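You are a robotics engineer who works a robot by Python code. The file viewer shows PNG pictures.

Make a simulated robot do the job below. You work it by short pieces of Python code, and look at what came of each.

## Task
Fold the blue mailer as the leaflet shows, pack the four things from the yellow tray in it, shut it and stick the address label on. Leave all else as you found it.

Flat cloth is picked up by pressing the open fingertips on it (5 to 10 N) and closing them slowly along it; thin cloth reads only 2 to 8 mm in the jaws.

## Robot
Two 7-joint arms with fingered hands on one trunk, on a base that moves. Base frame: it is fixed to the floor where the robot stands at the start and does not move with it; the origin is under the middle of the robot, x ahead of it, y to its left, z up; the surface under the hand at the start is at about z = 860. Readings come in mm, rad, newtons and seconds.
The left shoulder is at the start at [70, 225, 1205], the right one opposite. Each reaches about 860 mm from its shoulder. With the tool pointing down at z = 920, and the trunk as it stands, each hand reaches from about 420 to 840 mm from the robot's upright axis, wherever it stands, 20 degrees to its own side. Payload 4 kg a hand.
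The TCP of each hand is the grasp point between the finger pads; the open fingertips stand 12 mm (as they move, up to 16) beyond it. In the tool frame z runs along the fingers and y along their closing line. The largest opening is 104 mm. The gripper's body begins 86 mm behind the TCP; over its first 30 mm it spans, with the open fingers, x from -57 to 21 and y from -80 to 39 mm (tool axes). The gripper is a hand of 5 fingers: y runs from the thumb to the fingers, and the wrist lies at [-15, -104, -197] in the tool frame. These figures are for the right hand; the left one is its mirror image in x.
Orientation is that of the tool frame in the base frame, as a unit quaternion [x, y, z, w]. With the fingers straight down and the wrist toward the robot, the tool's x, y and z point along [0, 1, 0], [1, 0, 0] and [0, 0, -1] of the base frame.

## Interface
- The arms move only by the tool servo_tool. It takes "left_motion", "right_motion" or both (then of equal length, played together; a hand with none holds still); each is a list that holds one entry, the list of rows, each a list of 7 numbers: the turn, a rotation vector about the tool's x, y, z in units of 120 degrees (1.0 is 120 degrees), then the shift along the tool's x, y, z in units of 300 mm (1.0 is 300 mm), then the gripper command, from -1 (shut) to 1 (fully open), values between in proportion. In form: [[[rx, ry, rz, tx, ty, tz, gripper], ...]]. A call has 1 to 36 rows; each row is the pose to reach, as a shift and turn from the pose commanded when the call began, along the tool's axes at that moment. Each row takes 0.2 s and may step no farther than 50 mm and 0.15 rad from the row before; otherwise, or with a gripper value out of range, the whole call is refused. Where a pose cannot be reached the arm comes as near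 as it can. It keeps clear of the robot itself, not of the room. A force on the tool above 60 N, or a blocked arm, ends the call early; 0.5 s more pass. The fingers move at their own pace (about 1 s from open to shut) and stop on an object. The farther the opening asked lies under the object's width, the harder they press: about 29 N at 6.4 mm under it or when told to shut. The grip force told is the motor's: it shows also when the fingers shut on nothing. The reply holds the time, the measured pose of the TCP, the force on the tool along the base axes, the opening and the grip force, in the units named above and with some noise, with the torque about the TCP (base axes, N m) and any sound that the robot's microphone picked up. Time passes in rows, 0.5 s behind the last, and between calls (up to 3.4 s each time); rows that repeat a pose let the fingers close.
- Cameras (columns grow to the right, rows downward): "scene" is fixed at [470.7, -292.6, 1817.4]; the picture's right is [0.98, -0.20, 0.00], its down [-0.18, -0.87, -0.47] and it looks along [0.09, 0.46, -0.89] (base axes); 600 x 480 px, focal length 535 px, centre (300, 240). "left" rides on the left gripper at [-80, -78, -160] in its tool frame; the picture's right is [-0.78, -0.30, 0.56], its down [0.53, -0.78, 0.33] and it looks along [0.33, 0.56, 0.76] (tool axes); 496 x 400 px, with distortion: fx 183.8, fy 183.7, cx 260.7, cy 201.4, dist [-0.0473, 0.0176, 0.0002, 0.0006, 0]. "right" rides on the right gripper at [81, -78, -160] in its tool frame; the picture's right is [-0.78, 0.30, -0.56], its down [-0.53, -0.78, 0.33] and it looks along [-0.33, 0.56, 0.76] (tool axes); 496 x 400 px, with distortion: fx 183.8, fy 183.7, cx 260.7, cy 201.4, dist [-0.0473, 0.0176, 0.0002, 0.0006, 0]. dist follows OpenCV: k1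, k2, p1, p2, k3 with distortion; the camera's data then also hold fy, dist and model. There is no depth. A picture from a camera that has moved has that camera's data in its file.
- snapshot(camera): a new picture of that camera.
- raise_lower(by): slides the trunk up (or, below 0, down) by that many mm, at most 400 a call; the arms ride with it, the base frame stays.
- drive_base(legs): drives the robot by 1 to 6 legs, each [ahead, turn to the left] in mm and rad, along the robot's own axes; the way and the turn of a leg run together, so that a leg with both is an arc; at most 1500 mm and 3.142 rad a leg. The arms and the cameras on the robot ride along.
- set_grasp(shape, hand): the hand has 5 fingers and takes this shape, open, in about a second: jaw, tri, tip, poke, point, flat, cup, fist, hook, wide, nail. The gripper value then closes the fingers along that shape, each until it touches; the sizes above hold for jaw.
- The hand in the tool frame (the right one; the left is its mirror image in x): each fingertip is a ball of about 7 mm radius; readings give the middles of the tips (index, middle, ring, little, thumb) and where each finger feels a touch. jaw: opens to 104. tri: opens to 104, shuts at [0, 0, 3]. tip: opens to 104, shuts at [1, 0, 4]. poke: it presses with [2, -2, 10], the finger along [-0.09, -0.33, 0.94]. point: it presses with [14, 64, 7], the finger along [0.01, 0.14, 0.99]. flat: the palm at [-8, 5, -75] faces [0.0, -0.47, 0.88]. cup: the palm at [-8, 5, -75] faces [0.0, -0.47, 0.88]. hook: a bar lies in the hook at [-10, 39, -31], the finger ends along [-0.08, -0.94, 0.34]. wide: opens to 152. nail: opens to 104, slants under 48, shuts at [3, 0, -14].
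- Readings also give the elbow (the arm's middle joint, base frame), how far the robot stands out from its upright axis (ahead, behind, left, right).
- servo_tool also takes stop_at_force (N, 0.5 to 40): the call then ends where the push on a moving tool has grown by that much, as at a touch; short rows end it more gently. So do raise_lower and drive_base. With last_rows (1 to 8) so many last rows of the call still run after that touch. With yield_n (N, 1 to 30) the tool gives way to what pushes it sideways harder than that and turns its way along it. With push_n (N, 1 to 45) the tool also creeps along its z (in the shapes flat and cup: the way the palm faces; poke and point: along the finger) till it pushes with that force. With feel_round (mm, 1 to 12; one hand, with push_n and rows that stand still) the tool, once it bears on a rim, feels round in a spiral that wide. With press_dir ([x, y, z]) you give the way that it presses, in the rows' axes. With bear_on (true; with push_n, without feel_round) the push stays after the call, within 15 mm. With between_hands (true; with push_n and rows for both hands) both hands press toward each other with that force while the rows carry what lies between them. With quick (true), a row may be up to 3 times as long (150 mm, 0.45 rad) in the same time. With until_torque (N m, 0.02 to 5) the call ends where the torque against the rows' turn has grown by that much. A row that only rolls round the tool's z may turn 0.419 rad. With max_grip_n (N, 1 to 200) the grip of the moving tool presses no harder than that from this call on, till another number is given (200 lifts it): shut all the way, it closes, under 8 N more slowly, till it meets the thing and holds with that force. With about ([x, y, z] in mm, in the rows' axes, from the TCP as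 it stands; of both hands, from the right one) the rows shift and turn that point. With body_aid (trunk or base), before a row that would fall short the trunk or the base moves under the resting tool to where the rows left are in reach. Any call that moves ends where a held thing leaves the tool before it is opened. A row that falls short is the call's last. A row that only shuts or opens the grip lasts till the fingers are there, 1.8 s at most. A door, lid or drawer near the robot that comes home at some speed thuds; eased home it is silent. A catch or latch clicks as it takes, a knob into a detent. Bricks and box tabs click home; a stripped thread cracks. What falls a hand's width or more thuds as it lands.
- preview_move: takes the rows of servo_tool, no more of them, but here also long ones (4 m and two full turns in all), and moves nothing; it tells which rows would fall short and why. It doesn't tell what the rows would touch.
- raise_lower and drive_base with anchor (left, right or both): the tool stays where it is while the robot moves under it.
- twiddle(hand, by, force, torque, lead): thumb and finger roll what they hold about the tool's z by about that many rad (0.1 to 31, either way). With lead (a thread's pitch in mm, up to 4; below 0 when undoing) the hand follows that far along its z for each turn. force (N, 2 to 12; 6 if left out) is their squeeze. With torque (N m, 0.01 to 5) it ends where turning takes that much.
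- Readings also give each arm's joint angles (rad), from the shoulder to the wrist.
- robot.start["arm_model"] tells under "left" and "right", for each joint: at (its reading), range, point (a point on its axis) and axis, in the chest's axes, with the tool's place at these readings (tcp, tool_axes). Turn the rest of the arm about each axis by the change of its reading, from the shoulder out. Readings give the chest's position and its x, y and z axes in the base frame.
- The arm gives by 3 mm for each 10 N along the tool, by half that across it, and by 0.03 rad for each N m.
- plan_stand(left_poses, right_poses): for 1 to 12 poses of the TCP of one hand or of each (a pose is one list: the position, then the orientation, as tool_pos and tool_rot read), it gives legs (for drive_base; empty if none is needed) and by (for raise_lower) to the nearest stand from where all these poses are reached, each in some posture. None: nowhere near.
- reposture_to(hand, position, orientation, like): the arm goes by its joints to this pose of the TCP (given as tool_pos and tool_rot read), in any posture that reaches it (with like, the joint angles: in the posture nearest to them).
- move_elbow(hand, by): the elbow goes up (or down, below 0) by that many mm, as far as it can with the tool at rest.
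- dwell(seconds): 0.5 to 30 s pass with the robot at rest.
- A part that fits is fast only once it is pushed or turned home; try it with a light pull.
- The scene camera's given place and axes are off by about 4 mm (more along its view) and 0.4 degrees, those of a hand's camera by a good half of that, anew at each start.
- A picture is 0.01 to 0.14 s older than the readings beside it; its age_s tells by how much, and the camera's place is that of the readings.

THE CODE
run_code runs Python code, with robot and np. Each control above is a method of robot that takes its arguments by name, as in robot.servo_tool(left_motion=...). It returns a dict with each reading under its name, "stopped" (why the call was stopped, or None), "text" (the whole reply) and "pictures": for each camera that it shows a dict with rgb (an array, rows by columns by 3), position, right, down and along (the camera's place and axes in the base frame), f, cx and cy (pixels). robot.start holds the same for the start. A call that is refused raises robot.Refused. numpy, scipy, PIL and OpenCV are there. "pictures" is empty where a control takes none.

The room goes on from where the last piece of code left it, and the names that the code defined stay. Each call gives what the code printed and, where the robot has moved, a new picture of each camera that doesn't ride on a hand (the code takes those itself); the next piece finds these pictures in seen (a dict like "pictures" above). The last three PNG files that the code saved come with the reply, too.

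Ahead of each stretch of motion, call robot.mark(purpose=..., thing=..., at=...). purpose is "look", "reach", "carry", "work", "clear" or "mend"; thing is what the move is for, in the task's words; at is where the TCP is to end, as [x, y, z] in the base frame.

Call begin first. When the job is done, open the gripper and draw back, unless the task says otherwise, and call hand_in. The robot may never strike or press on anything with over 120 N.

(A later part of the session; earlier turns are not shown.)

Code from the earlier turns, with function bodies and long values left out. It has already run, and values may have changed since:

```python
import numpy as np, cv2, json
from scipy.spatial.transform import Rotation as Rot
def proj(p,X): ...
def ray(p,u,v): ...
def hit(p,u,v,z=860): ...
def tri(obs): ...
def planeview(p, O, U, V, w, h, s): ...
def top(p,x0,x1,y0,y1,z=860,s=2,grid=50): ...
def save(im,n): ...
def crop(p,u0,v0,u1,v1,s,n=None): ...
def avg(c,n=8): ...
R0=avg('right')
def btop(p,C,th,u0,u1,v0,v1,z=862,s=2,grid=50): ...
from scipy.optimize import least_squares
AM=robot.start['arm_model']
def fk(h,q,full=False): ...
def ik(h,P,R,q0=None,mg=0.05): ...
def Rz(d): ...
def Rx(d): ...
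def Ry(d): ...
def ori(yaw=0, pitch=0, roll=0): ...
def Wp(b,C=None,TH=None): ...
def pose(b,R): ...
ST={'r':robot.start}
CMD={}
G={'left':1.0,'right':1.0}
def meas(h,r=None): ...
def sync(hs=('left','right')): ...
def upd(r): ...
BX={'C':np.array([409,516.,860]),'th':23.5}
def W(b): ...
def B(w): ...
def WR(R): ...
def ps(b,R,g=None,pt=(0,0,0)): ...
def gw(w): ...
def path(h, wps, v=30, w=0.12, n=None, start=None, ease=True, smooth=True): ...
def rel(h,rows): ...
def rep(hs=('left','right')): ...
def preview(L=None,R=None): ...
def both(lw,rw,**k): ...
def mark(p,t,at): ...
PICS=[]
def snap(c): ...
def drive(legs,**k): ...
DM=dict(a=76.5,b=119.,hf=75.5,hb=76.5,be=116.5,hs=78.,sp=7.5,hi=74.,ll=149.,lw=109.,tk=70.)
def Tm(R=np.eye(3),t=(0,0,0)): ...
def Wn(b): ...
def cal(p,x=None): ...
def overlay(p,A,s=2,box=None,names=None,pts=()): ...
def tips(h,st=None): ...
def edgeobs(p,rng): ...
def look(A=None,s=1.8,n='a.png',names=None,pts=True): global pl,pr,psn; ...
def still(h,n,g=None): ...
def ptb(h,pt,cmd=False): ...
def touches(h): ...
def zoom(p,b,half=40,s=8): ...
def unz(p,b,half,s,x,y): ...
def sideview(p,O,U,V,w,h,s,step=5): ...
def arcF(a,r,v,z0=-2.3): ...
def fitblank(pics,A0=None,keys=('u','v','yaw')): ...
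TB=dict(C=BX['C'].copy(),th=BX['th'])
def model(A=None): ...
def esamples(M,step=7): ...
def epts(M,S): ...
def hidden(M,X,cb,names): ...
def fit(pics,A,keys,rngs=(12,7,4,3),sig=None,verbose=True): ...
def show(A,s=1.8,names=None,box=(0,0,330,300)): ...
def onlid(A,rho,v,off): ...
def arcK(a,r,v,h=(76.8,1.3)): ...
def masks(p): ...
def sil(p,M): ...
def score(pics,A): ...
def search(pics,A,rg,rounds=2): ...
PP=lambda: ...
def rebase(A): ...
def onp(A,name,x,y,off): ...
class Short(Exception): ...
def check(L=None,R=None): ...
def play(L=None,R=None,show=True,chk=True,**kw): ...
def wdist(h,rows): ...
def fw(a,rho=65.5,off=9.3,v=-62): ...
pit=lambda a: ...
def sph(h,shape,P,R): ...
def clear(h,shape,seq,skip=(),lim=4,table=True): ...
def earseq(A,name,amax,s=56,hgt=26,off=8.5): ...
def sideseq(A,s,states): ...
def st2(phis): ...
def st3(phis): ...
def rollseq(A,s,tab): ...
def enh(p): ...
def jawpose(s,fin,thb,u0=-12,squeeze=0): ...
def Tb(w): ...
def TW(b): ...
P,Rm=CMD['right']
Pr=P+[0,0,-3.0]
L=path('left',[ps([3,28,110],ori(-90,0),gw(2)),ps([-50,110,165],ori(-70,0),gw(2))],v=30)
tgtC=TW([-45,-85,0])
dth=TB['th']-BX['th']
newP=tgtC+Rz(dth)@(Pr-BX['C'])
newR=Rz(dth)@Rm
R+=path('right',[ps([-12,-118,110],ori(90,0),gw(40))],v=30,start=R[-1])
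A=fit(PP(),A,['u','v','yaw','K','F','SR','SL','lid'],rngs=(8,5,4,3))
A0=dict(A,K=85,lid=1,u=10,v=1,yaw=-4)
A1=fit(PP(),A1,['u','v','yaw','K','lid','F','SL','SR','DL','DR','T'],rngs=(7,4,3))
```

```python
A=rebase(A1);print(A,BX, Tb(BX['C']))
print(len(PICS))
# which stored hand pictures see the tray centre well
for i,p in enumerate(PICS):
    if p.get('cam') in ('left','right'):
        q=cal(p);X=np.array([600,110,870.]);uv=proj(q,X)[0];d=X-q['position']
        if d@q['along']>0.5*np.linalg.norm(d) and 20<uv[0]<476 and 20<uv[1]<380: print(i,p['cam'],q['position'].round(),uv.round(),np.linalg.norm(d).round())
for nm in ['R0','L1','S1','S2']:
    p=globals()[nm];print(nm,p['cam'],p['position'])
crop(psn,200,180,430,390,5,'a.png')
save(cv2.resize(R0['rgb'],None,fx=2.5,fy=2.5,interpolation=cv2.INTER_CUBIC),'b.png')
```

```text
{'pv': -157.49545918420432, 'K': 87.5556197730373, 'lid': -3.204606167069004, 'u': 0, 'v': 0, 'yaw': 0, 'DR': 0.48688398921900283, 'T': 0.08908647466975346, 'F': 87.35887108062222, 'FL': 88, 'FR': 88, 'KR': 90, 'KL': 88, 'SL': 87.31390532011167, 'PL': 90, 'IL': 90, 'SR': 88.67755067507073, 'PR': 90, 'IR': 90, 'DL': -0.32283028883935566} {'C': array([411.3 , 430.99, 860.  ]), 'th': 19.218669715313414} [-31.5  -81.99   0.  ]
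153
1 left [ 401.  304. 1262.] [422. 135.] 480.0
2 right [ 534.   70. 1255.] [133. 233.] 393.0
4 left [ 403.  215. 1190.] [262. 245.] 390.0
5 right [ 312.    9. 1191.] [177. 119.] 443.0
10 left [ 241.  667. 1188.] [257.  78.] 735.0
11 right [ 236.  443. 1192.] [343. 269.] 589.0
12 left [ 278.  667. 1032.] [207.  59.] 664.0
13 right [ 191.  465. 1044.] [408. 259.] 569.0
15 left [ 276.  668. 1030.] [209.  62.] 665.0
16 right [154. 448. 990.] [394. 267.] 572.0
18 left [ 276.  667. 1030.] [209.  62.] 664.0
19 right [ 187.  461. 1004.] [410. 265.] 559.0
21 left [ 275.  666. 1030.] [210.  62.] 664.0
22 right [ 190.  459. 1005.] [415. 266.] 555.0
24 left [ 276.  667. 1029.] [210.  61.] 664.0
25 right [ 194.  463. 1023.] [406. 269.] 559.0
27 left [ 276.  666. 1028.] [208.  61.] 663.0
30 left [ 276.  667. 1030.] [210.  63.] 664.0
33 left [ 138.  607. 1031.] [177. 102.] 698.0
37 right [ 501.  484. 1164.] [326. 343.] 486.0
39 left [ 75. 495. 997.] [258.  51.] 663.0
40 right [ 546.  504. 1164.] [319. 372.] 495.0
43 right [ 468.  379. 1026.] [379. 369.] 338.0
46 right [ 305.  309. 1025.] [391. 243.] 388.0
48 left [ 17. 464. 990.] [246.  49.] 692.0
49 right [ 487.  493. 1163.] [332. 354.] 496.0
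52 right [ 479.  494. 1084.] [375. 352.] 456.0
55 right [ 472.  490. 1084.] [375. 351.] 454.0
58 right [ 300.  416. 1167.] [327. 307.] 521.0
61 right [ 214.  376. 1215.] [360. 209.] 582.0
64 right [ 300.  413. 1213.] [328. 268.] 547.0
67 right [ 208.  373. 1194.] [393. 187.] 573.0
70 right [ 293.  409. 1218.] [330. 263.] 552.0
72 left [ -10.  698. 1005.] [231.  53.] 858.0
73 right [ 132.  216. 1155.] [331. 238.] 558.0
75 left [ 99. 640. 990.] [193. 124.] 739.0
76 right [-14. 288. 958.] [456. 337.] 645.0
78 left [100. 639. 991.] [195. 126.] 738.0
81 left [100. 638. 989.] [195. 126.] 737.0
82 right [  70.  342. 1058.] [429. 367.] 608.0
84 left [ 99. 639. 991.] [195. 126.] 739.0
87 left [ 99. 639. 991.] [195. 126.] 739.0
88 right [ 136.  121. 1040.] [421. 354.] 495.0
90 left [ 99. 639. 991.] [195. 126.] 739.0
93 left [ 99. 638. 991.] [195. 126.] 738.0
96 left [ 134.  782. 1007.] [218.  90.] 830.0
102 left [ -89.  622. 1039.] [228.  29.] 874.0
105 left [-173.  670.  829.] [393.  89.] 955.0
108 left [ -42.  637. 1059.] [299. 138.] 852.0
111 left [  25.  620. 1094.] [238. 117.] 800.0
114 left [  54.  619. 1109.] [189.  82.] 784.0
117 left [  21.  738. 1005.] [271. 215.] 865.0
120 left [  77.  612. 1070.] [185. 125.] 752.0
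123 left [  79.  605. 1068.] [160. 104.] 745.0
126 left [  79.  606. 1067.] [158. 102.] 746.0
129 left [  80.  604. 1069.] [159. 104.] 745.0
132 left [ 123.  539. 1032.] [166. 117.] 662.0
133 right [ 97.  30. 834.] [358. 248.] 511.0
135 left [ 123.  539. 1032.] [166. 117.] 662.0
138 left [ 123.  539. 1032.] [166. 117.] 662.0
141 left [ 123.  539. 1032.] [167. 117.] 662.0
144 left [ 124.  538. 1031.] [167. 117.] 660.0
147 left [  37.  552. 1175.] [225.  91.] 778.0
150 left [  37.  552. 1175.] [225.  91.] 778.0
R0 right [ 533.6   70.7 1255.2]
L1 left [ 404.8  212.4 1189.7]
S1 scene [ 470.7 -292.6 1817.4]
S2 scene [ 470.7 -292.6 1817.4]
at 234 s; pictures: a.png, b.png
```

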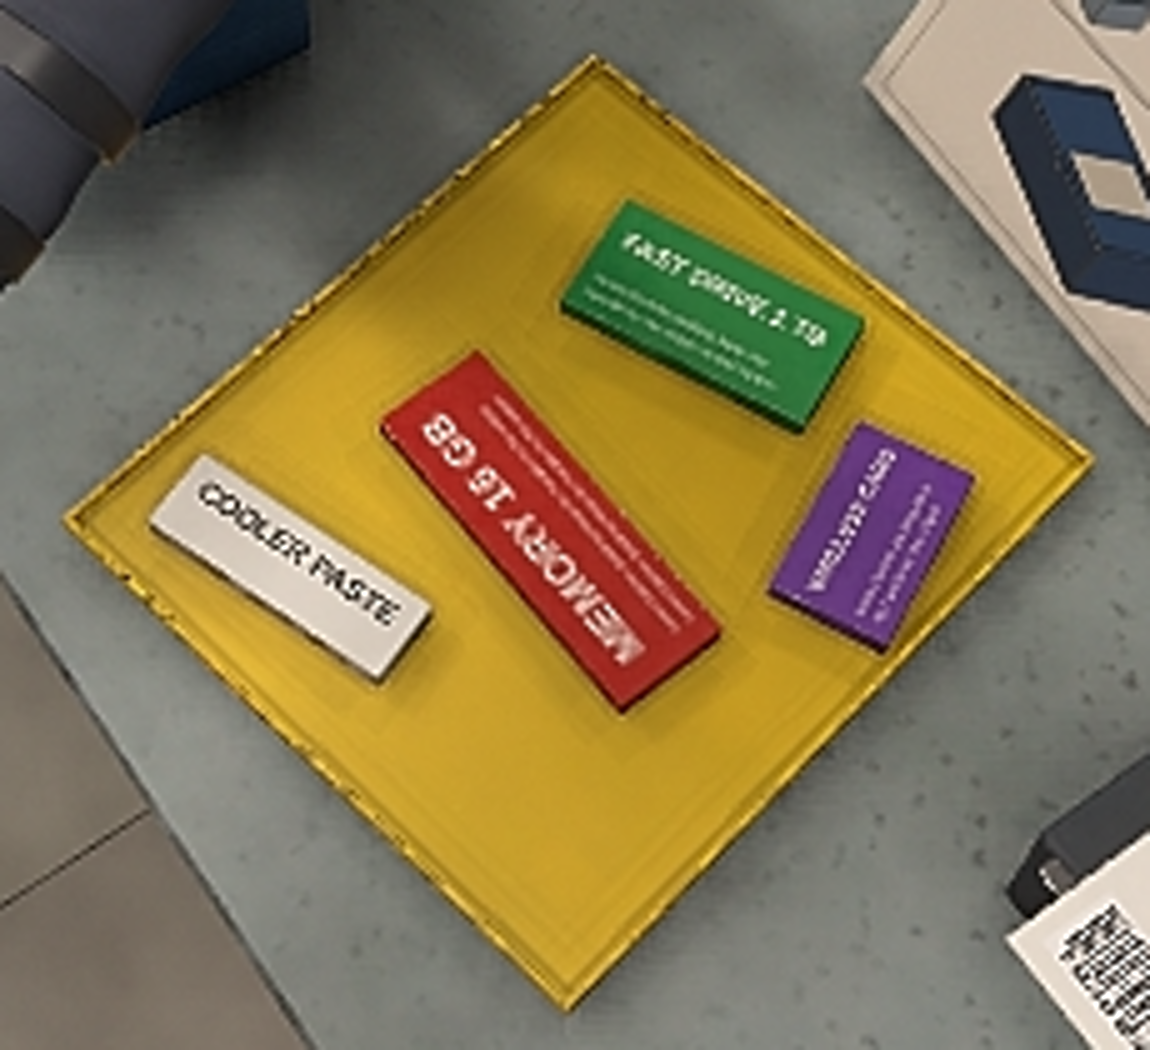

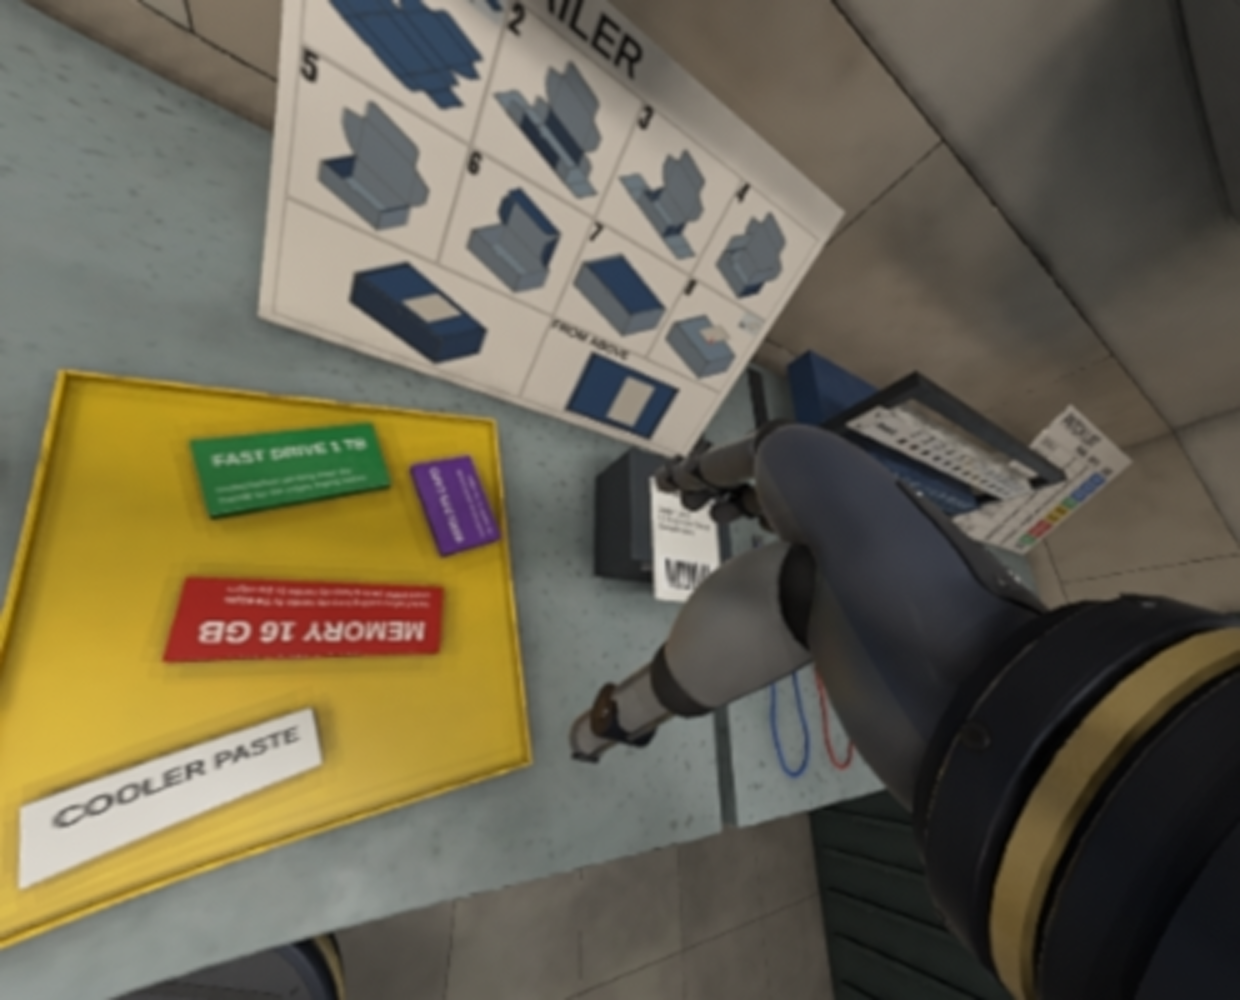

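```python
sc=lambda x,y:((x+0.5)/5-0.5+200,(y+0.5)/5-0.5+180)
rc=lambda x,y:((x+0.5)/2.5-0.5,(y+0.5)/2.5-0.5)
obsP={'green':([(628,200),(866,317),(801,424),(560,300)],[(190,438),(374,423),(391,484),(209,513)]),
'red':([(476,350),(721,630),(621,703),(381,423)],[(186,577),(444,587),(441,653),(163,661)]),
'purple':([(858,421),(975,473),(887,643),(768,587)],[(410,463),(470,456),(500,540),(442,555)]),
'white':([(203,453),(433,602),(380,675),(149,519)],[(20,806),(313,708),(323,764),(19,887)]),
'tray':([(595,55),(1095,460),(568,1012),(63,519)],[(60,369),(497,419),(533,766),None])}
for k,(a,b) in obsP.items():
    for s_,r_ in zip(a,b):
        if r_ is None: continue
        X,e=tri([(cal(psn),*sc(*s_)),(cal(R0),*rc(*r_))]);print(k,X.round(1),e)
ims=[]
for i in (4,5,43,46):
    p=PICS[i];uv=proj(cal(p),[590,110,870])[0];im=cv2.getRectSubPix(p['rgb'],(200,160),tuple(map(float,uv)));ims.append(cv2.resize(im,None,fx=4,fy=4,interpolation=cv2.INTER_CUBIC))
save(np.vstack([np.hstack(ims[:2]),np.hstack(ims[2:])]),'a.png')
```

```text
green [638.  229.7 882.4] [array([ 0.3, -0.5]), array([0.1, 0.8])]
green [716.8 156.7 883.7] [array([-0.,  0.]), array([-0., -0.])]
green [681.3 119.1 879.4] [array([ 0.3, -0.3]), array([-0. ,  0.4])]
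green [602.6 192.5 877.6] [array([ 0.7, -0.4]), array([-0.5,  1. ])]
red [564.8 176.3 878.5] [array([ 0.6, -0.1]), array([-0.7,  0.6])]
red [631.4  43.9 876. ] [array([ 0.5, -0.3]), array([-0.2,  0.6])]
red [587.4  21.7 880.8] [array([ 0.5, -0.1]), array([-0.2,  0.5])]
red [522.1 156.5 870. ] [array([0.3, 0. ]), array([-0.5,  0.3])]
purple [704.7 117.5 877.3] [array([ 0.6, -0.7]), array([-0. ,  0.9])]
purple [740.4  84.4 879.9] [array([-0.1,  0.2]), array([ 0. , -0.2])]
purple [689.1  25.4 876.8] [array([-0.2,  0.1]), array([ 0. , -0.2])]
purple [653.3  57.9 873.9] [array([ 0.5, -0.3]), array([-0.2,  0.5])]
white [451.9 156.4 872.3] [array([0.3, 0.2]), array([-1.3,  0.6])]
white [527.1  73.8 882.4] [array([ 0.4, -0. ]), array([-0.4,  0.4])]
white [502.3  50.6 879.5] [array([0.3, 0. ]), array([-0.3,  0.3])]
white [427.3 132.5 873.5] [array([0.3, 0.2]), array([-1.2,  0.6])]
tray [638.9 297.5 885.8] [array([-0., -0.]), array([0.1, 0. ])]
tray [790.2  83.4 875.1] [array([ 0.3, -0.5]), array([0. , 0.5])]
tray [544.1 -82.5 871.4] [array([ 0.1, -0. ]), array([-0.1,  0.1])]
at 234 s; pictures: a.png
```

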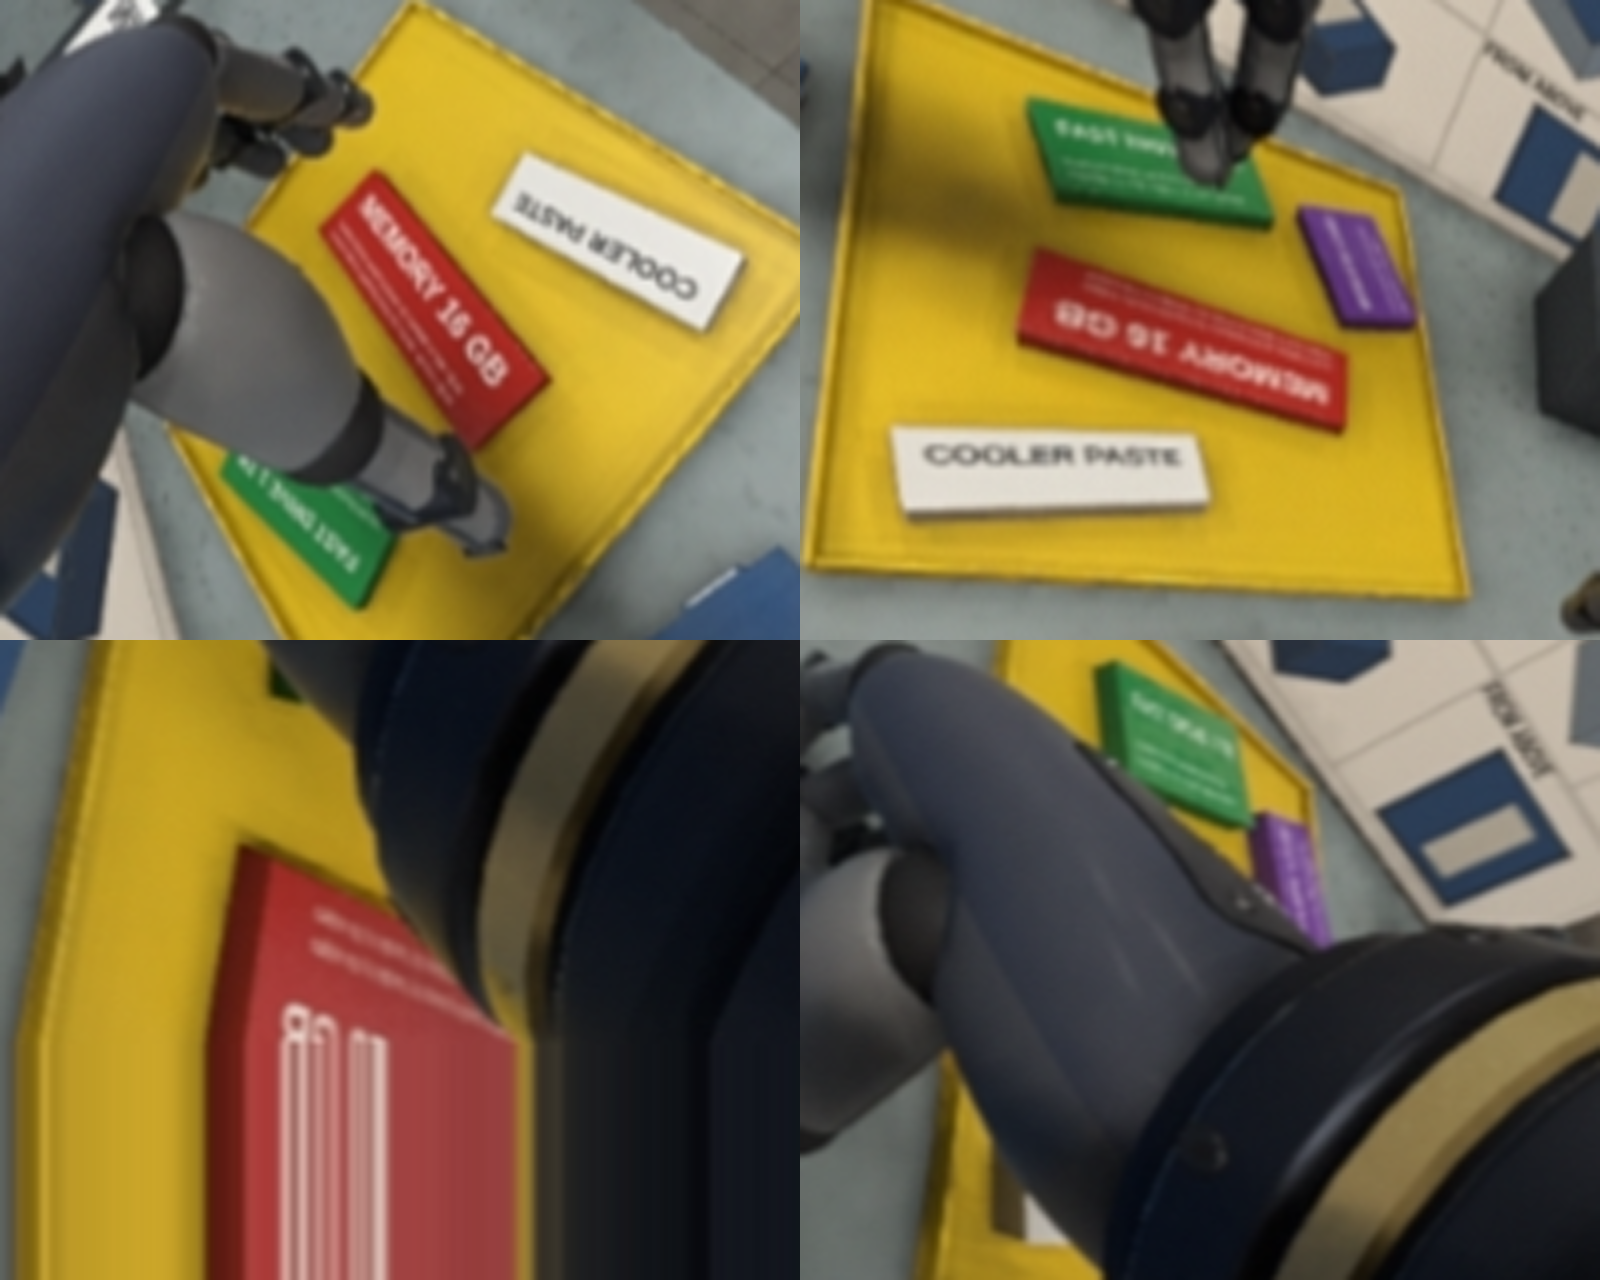

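```python
def sub(i,x,y,ox=0):
    uv=proj(cal(PICS[i]),[590,110,870])[0];return (cal(PICS[i]),uv[0]+((x-ox+0.5)/4-0.5)-99.5,uv[1]+((y+0.5)/4-0.5)-79.5)
ex={'green':[(0,sub(5,1028,100,800)),(2,sub(5,1273,217,800)),(3,sub(5,1058,192,800))],
'red':[(0,sub(5,1040,248,800)),(1,sub(5,1348,355,800)),(2,sub(5,1345,420,800)),(3,sub(5,1018,332,800)),(2,sub(4,377,170)),(3,sub(4,545,378)),(1,sub(4,320,228))],
'purple':[(0,sub(5,1303,208,800)),(1,sub(5,1372,208,800)),(2,sub(5,1417,317,800)),(3,sub(5,1347,317,800))],
'white':[(0,sub(5,892,426,800)),(1,sub(5,1198,432,800)),(2,sub(5,1210,500,800)),(3,sub(5,905,510,800)),(2,sub(4,525,152)),(3,sub(4,743,257)),(0,sub(4,703,330)),(1,sub(4,492,215))]}
def corners(x):
    c=np.array([x[0],x[1],x[5]]);R=Rz(x[2]);return np.array([c+R@[sx*x[3]/2,sy*x[4]/2,0] for sx,sy in [(-1,1),(1,1),(1,-1),(-1,-1)]])
PK={}
for k in ex:
    a,b=obsP[k];ob=[(i,(cal(psn),*sc(*a[i]))) for i in range(4)]+[(i,(cal(R0),*rc(*b[i]))) for i in range(4)]+ex[k]
    X=np.array([tri([ob[i][1],ob[i+4][1]])[0] for i in range(4)]);d=X[1]-X[0]
    x0=[*X.mean(0)[:2],np.degrees(np.arctan2(d[1],d[0])),np.linalg.norm(d),np.linalg.norm(X[2]-X[1]),878]
    f=lambda x:np.concatenate([proj(q,corners(x)[i])[0]-[u,v] for i,(q,u,v) in ob])
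    s=least_squares(f,x0,loss='soft_l1');PK[k]=s.x;print(k,s.x.round(1),np.abs(s.fun).mean().round(2),'table',Tb([*s.x[:2],s.x[5]]).round(),round(s.x[2]-23.3,1))
save(btop(cal(psn),TB['C'],np.radians(23.3),-220,420,-850,200,z=876,s=1.5),'a.png')
for c in [(638.9,297.5),(790.2,83.4),(544.1,-82.5),(392,137)]: print(Tb([*c,860]).round())
```

```text
green [662.3 177.8 -42.3 108.2  54.3 871.4] 0.56 table [  99. -414.   11.] -65.6
red [577.1 100.4 -63.5 148.4  48.6 871.7] 0.5 table [ -10. -451.   12.] -86.8
purple [697.2  71.6 -41.   48.4  79.3 875.8] 0.45 table [  89. -525.   16.] -64.3
white [477.5 103.6 -47.1 110.2  34.5 872.7] 0.49 table [-100. -409.   13.] -70.4
[ 125. -295.    0.]
[ 179. -551.    0.]
[-113. -606.    0.]
[-166. -344.    0.]
at 234 s; pictures: a.png
```

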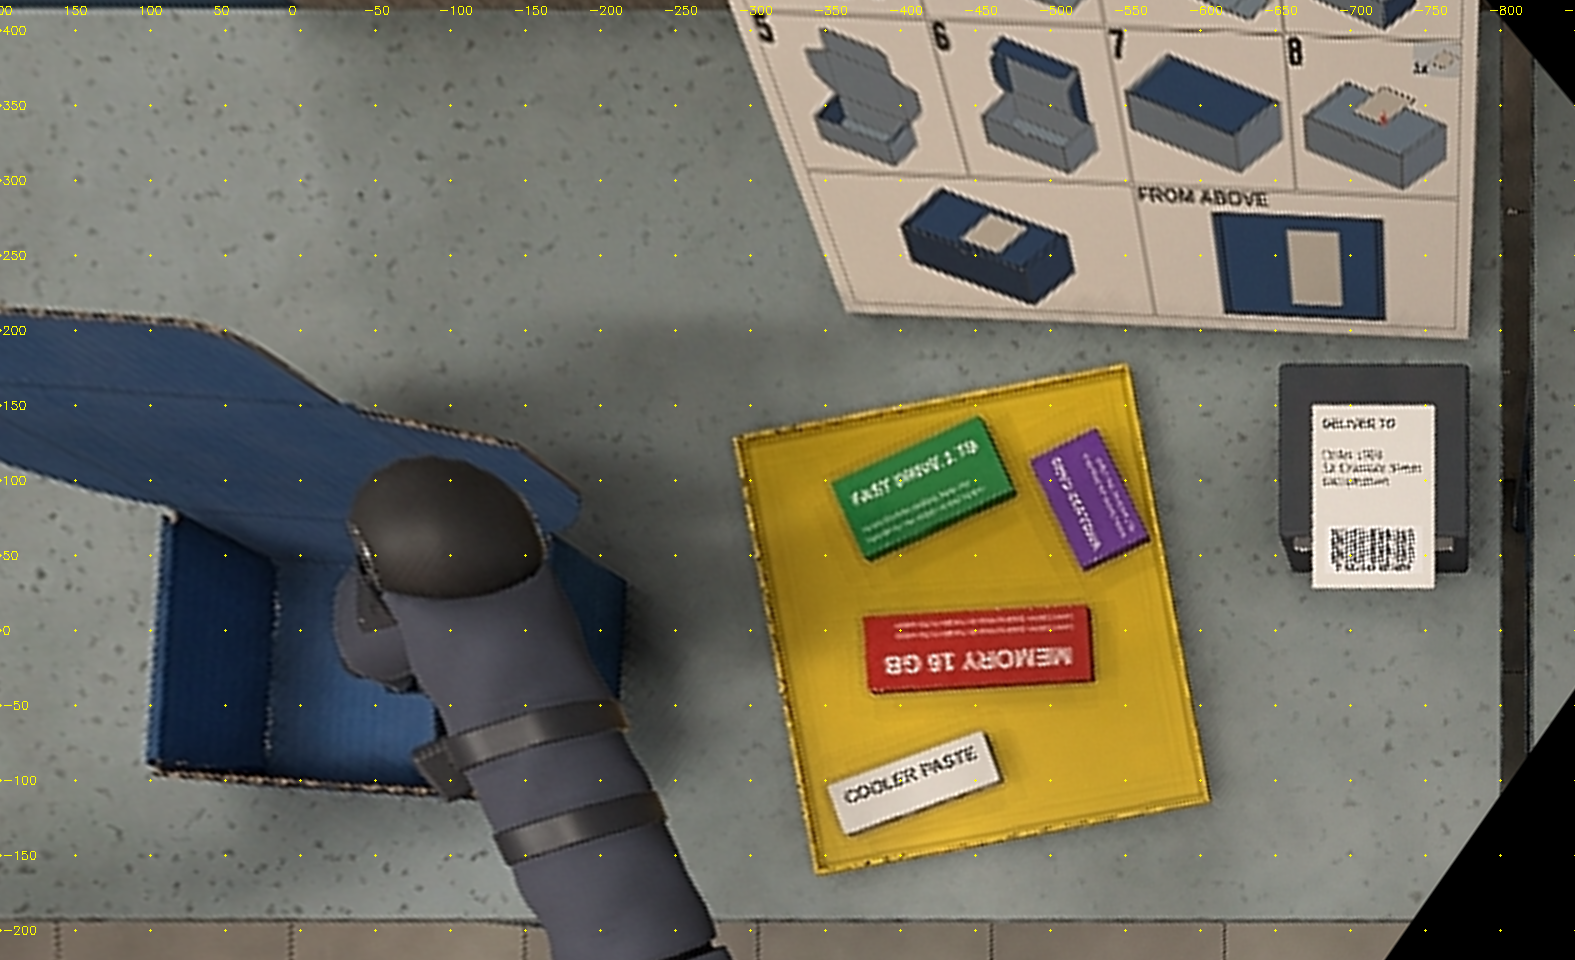

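```python
am=robot.start['arm_model']
for h in am: print(h,[np.round(j['range'],2).tolist() for j in am[h]['joints']] if 'joints' in am[h] else am[h].keys())
def pw(w,yaw,g=None,pitch=0): return (np.array(w,float),Rz(yaw)@ori(0,pitch),g)
def q7(p): return [*map(float,p[0]),*map(float,Rot.from_matrix(p[1]).as_quat())]
YAW={'red':PK['red'][2]+90,'green':PK['green'][2]+90,'white':PK['white'][2]+90,'purple':PK['purple'][2]+90}
d=Rz(23.2)@[150,0,0]
rows=[pw(np.array([*PK[k][:2],875])-d,YAW[k]) for k in YAW]
print(YAW,wdist('right',rows))
```

```text
left dict_keys(['at', 'range', 'point', 'axis', 'slides', 'tcp', 'tool_axes'])
right dict_keys(['at', 'range', 'point', 'axis', 'slides', 'tcp', 'tool_axes'])
{'red': np.float64(26.452001951140183), 'green': np.float64(47.70620631139839), 'white': np.float64(42.89956755604209), 'purple': np.float64(49.0219564922765)} [441. 543. 373. 594.]
at 234 s; pictures: none, as the robot has not moved
```

```python
print(np.round(AM['right']['range'],2).tolist())
tgt=np.array([*PK['red'][:2],935.])
mark('reach','red memory pack in the yellow tray',tgt)
r=upd(robot.set_grasp(shape='tri',hand='right'));G['right']=1.0;sync(['right'])
print(r['right_fingertips'],r['right_gripper_width'],r['stopped'])
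P0=CMD['right'][0]
mid=P0+0.35*(tgt-d-P0);mid[2]=985
R=path('right',[pw(mid,85,gw(90)),pw(tgt-d,YAW['red'],gw(72))],v=40,w=0.14)
play(None,R,max_grip_n=15)
drive([[150,0]])
rep();print(ST['r']['right_fingertips'],meas('right')[0],tgt)
def drawpk(p,s=3,ks=None,z0=862.5,extra=()):
    q=cal(p);im=cv2.resize(p['rgb'],None,fx=s,fy=s,interpolation=cv2.INTER_CUBIC)
    for k in ks or PK:
        c=corners(PK[k]);c0=c.copy();c0[:,2]=z0
        for cc,col in ((c,(0,255,255)),(c0,(255,0,255))):
            for X in cc:
                uv=(proj(q,X)[0]+0.5)*s-0.5
                if np.abs(uv).max()<1e4: cv2.circle(im,tuple(int(round(x)) for x in uv),2,col,-1)
    for X in list(tips('right'))+list(extra):
        uv=(proj(q,X)[0]+0.5)*s-0.5
        if np.abs(uv).max()<1e4: cv2.circle(im,tuple(int(round(x)) for x in uv),3,(0,255,0),-1)
    return im
look(A);save(drawpk(pr),'b.png')
```

```text
[[-1.15, 2.97], [-0.4, 2.57], [-2.57, 2.57], [0.03, 2.51], [-2.86, 2.86], [-2.01, 2.01], [-3.0, 3.0]]
[[9.3, 56.7, 3.5], [-9.0, 58.3, 3.8], [-24.4, -6.9, -51.2], [-36.5, -9.5, -57.9], [-0.3, -59.0, 1.7]] 102.7 None
t 238.5 ["right joints allow a turn about the tool's z of: [2.793, -2.967]"]
L box[-207.19  197.63  153.8 ] err[-0.16 -0.16  0.  ] rot[0. 0. 0.] F[ 0.22  0.03 -1.2 ] w0.0 gf20.4 {}
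R box[-105.1  -377.43   78.1 ] err[-3.23 -0.25  3.1 ] rot[ 0.04 -0.16  0.05] F[ 0.02 -0.54  0.2 ] w66.5 gf0.0 {}
None [-73.2, 298.4, 0.409] 240.4
L box[-57.38 211.49 154.3 ] err[0. 0. 0.] rot[0. 0. 0.] F[-0.24 -1.29  0.5 ] w0.0 gf20.5 {}
R box[  47.98 -363.33   78.1 ] err[0. 0. 0.] rot[0. 0. 0.] F[-0.22 -0.03  0.1 ] w73.4 gf0.0 {}
[[9.0, 42.0, 3.5], [-9.3, 43.2, 4.0], [-24.7, -6.6, -55.9], [-36.9, -7.9, -61.5], [-0.2, -44.6, 2.7]] [576.2 103.7 938.1] [577.13 100.39 935.  ]
at 240 s; pictures: scene, a.png, b.png
```

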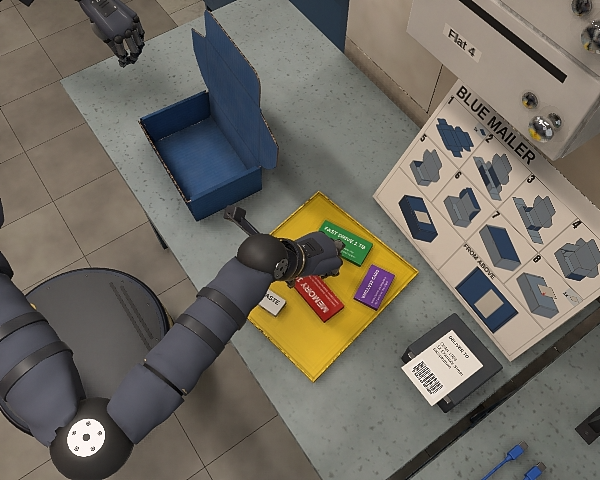

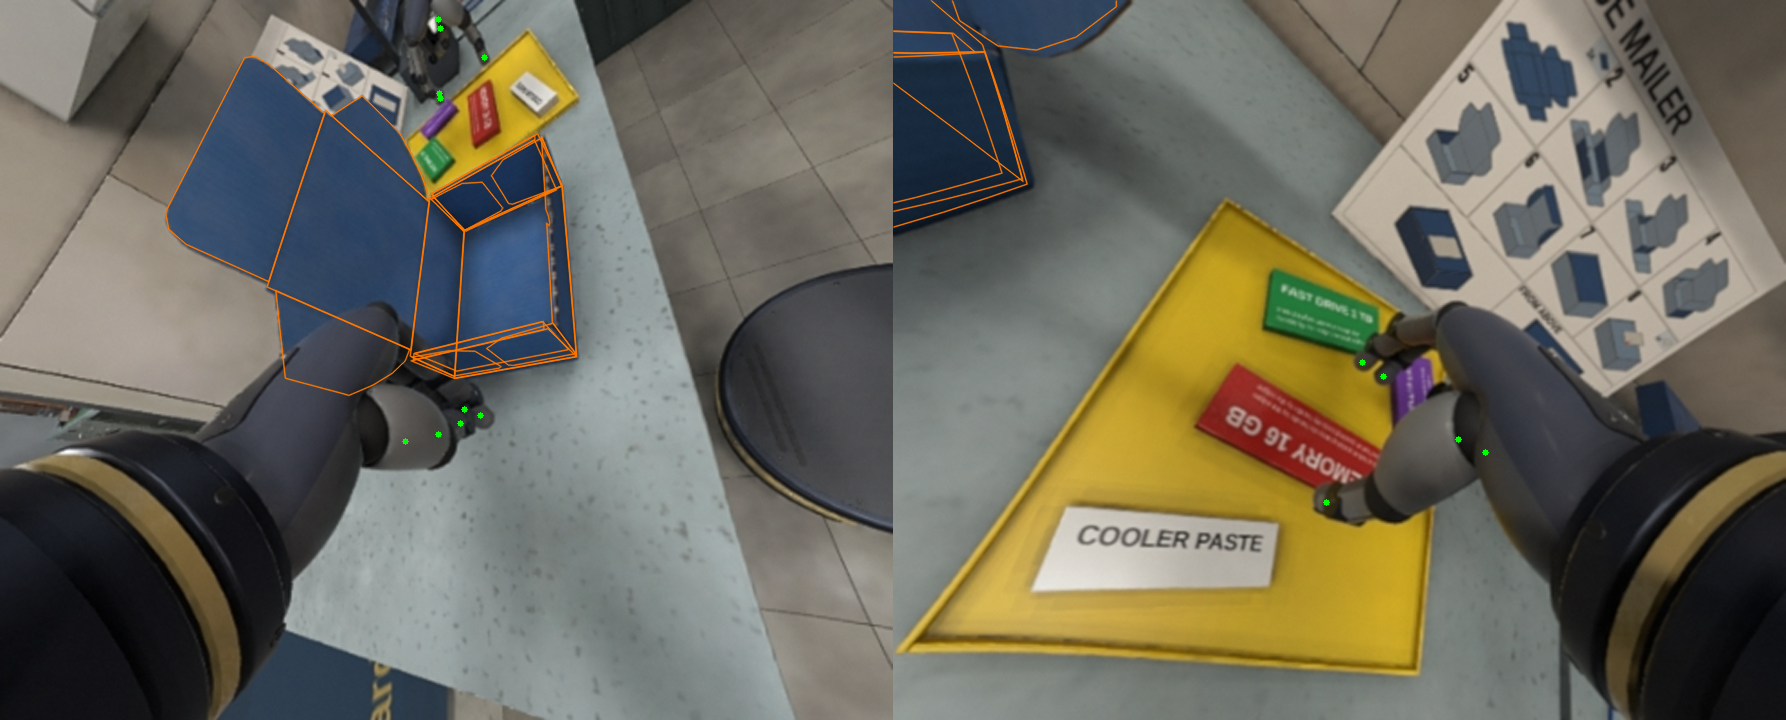

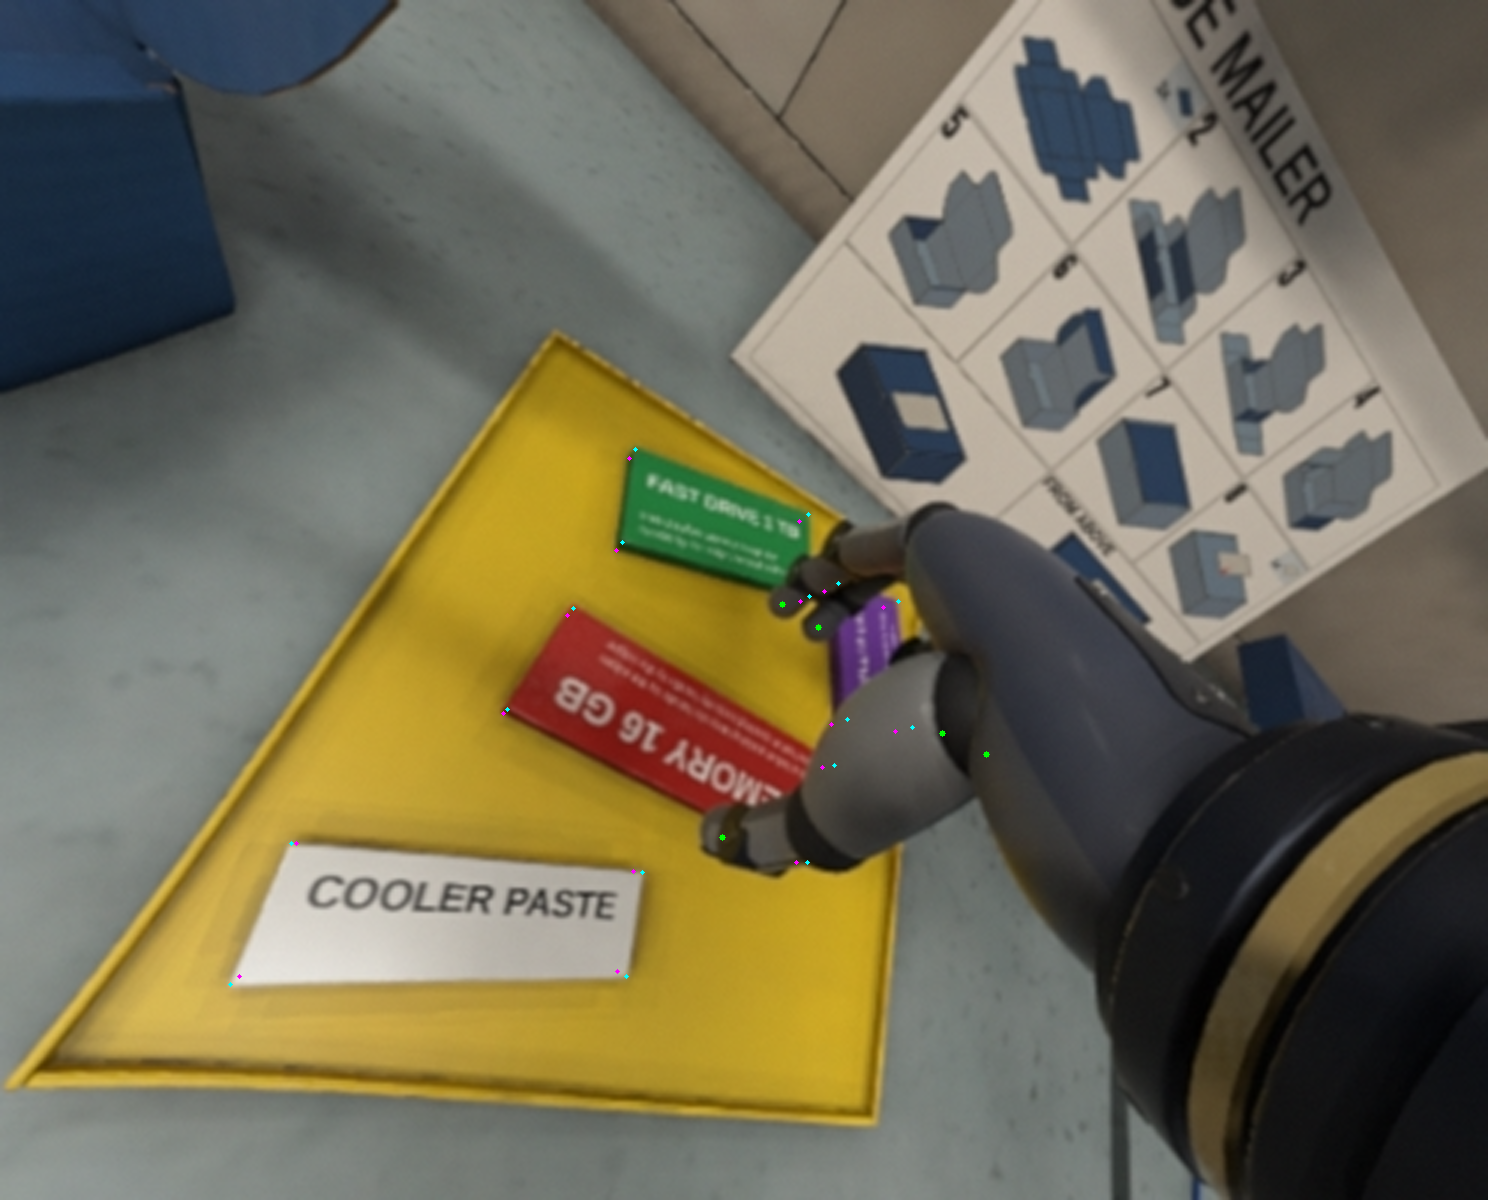

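```python
def sub_(im,p,X,half,s):
    uv=(proj(cal(p),X)[0]+0.5)*s;x,y=int(uv[0]),int(uv[1]);im=cv2.copyMakeBorder(im,half,half,half,half,cv2.BORDER_CONSTANT);return im[y:y+2*half,x:x+2*half]
a=sub_(drawpk(pl,8),pl,[590,110,870],400,8);b=sub_(drawpk(enh(pr),8),pr,[610,170,870],400,8)
save(np.hstack([a,b]),'a.png')
p=PICS[46];a=sub_(drawpk(p,10),p,[680,140,870],400,10);p=PICS[43];b=sub_(drawpk(p,8),p,[545,165,870],400,8)
save(np.hstack([a,b]),'b.png')
```

```text
at 240 s; pictures: a.png, b.png
```

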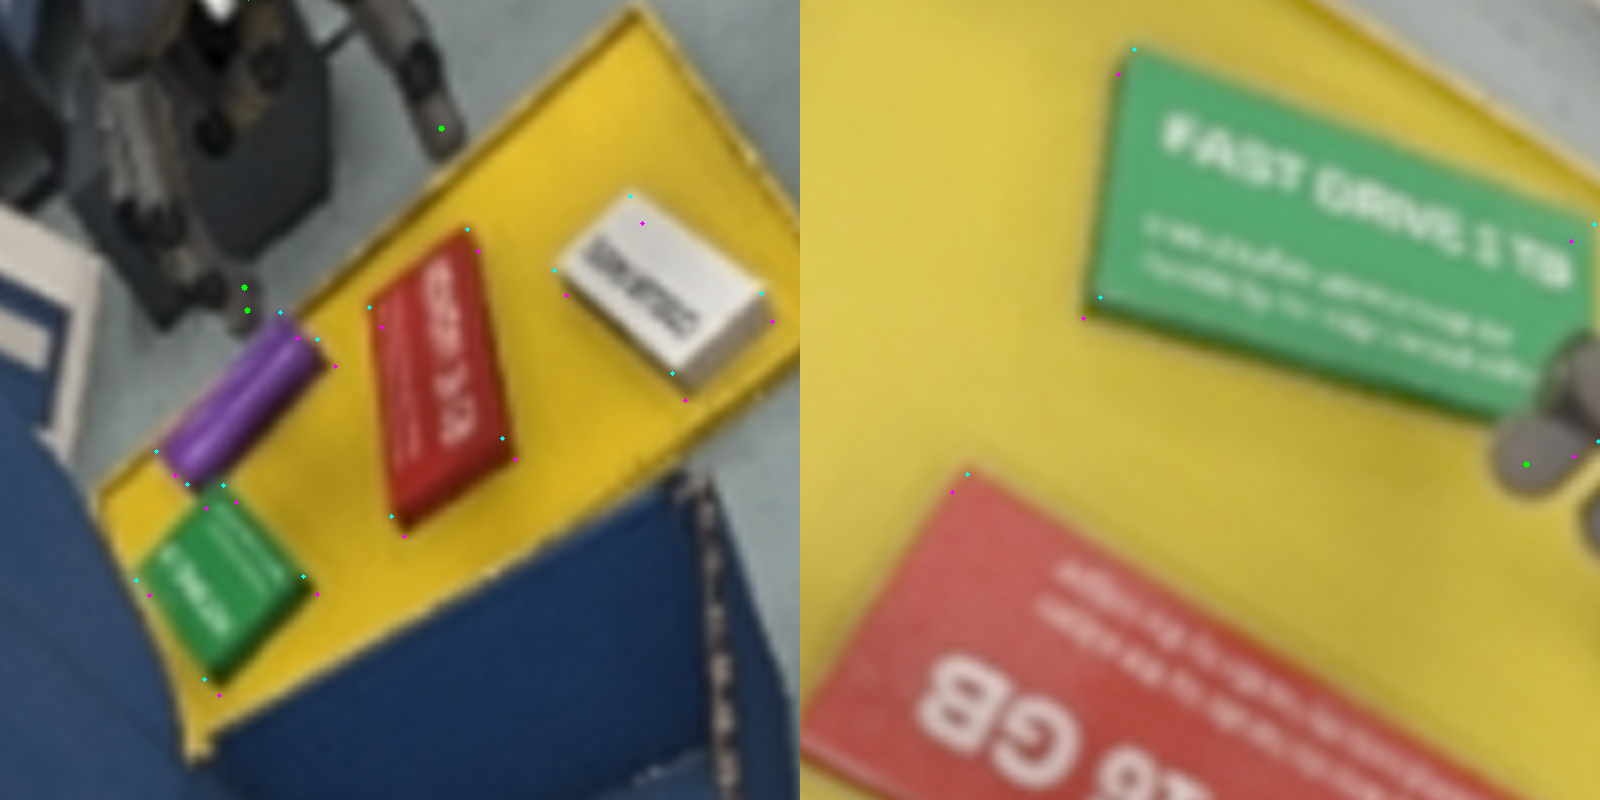

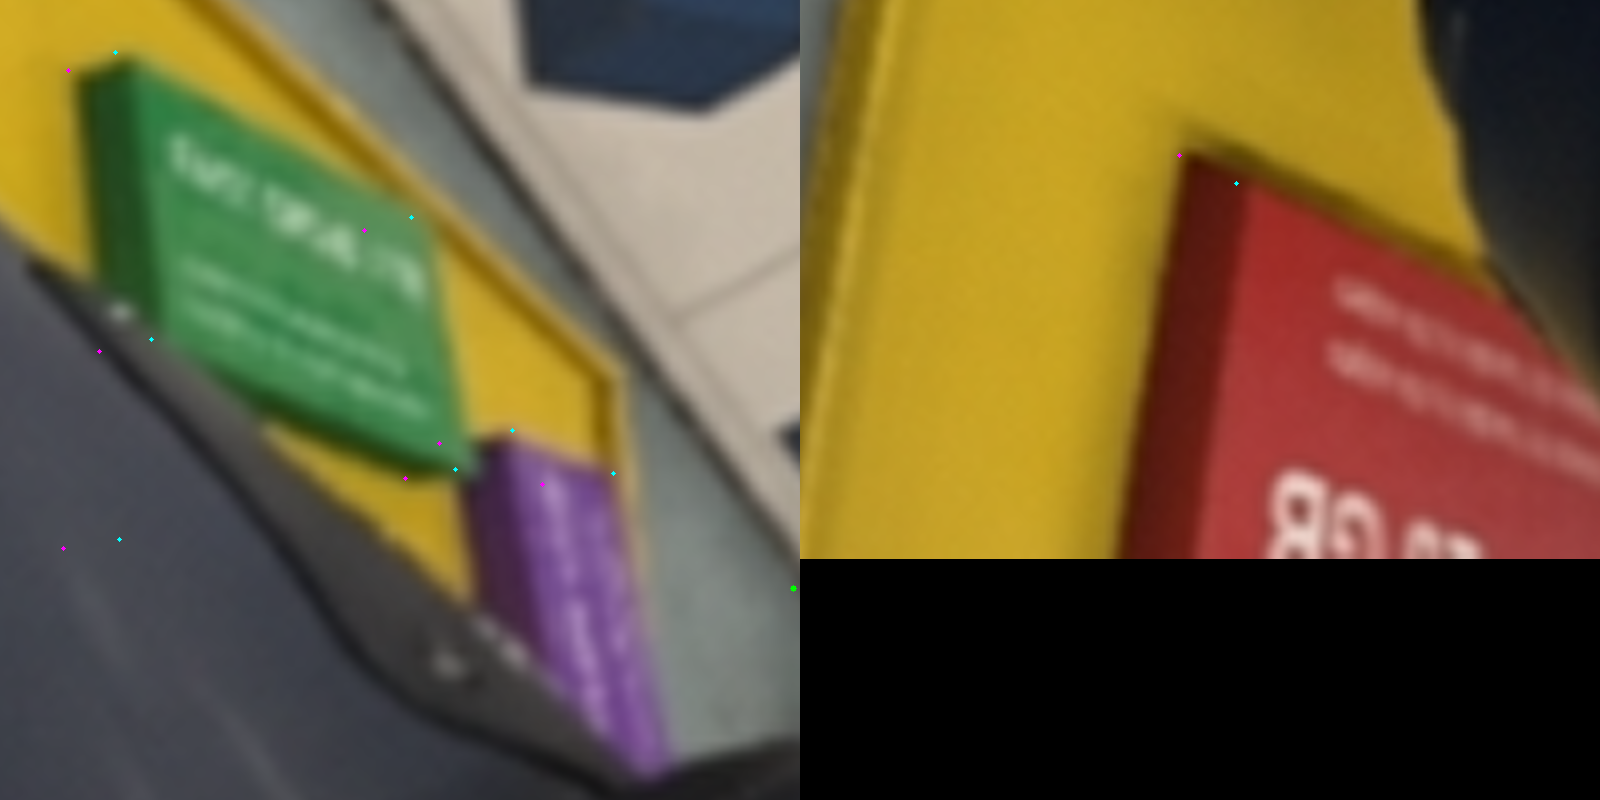

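```python
PK['purple'][:2]+=[0.5,0.5];PK['purple'][5]=872.5
k='red';c=PK[k][:2]+Rz(YAW[k])[:2,:2]@[0.8,0]
mark('reach','red memory pack in the yellow tray',[*c,873])
R=path('right',[pw([*c,881],YAW[k],gw(68),1)],v=20)
play(None,R,show=False)
R=path('right',[pw([*c,869],YAW[k],gw(68),1)],v=2,ease=False)
r=play(None,R,stop_at_force=2.5);print(r['stopped'],meas('right')[0],CMD['right'][0],tips('right'));touches('right')
```

```text
STOPPED: stopped in row 5 (right hand): the force on the tool changed by as much as was asked; the commanded pose now lies on the row's line, as far along as the tool got
t 243.3 ['right_touch: [-, -, -, -, [3.1, -46.9, 11.8]]', "right joints allow a turn about the tool's z of: [2.793, -2.967]", "stopped in row 5 (right hand): the force on the tool changed by as much as was asked; the commanded pose now lies on the row's line, as far along as the tool got"]
L box[-56.23 212.36 153.4 ] err[ 1.15  0.87 -0.9 ] rot[ 0.04 -0.11  0.  ] F[-0.48 -0.15 -0.2 ] w0.0 gf20.1 {}
R box[  49.97 -367.62   15.1 ] err[0. 0. 0.] rot[0. 0. 0.] F[ 0.63 -0.32  0.2 ] w69.9 gf0.0 {'right_touch': [None, None, None, None, [3.1, -46.9, 11.8]]}
stopped in row 5 (right hand): the force on the tool changed by as much as was asked; the commanded pose now lies on the row's line, as far along as the tool got [579.5 100.3 875.1] [579.5 100.3 875.1] [[612.99 127.09 871.72]
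 [620.31 110.73 871.94]
 [584.08  74.72 930.8 ]
 [587.74  64.11 937.14]
 [541.51  82.25 871.11]]
 touch right 4 [3.1, -46.9, 11.8] [   3.23 -370.55    2.66]
at 243 s; pictures: scene
```

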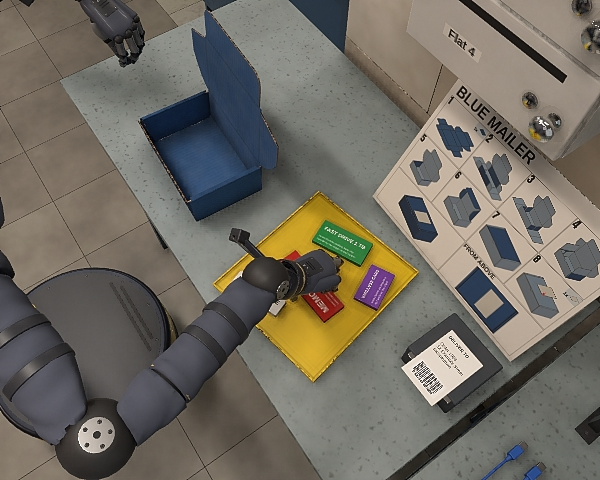

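```python
R=path('right',[pw([*c,874.2],YAW[k],gw(58),-0.5)],n=1)
R+=[(R[-1][0],R[-1][1],gw(36))]*3
r=play(None,R,max_grip_n=12);print(tips('right'),r['right_fingertips']);touches('right')
pr=snap('right');save(sub_(drawpk(enh(pr),5),pr,[*c,870],450,5),'a.png')
```

```text
t 244.9 ['left_mean force: [0.1, -0.31, 0.06]', 'right_mean force: [0.38, 0.31, 1.58]', 'right_touch: [[10.0, 26.8, 6.9], [-9.2, 25.1, 4.2], -, -, [-0.2, -25.1, 3.4]]', "right joints allow a turn about the tool's z of: [2.793, -2.967]"]
L box[-56.2  212.45 153.4 ] err[ 1.18  0.96 -0.9 ] rot[ 0.04 -0.11  0.  ] F[-0.16 -0.47  0.3 ] w0.0 gf19.8 {}
R box[  48.73 -366.03   13.2 ] err[ 0.17  0.64 -1.  ] rot[-0.43 -0.31  0.31] F[1.4  0.68 2.4 ] w45.3 gf12.4 {'right_touch': [[10.0, 26.8, 6.9], [-9.2, 25.1, 4.2], None, None, [-0.2, -25.1, 3.4]]}
[[601.34 121.51 869.42]
 [608.52 106.66 869.91]
 [582.81  76.4  936.25]
 [586.48  65.53 941.11]
 [551.23  88.12 870.44]] [[7.7, 30.0, 3.7], [-8.8, 29.9, 3.3], [-25.0, -6.6, -62.9], [-36.4, -8.1, -67.7], [-0.2, -29.7, 2.8]]
 touch right 0 [10.0, 26.8, 6.9] [  74.12 -352.9     6.21]
 touch right 1 [-9.2, 25.1, 4.2] [  74.75 -372.15    9.02]
 touch right 4 [-0.2, -25.1, 3.4] [  23.84 -369.27    9.83]
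at 245 s; pictures: scene, a.png
```

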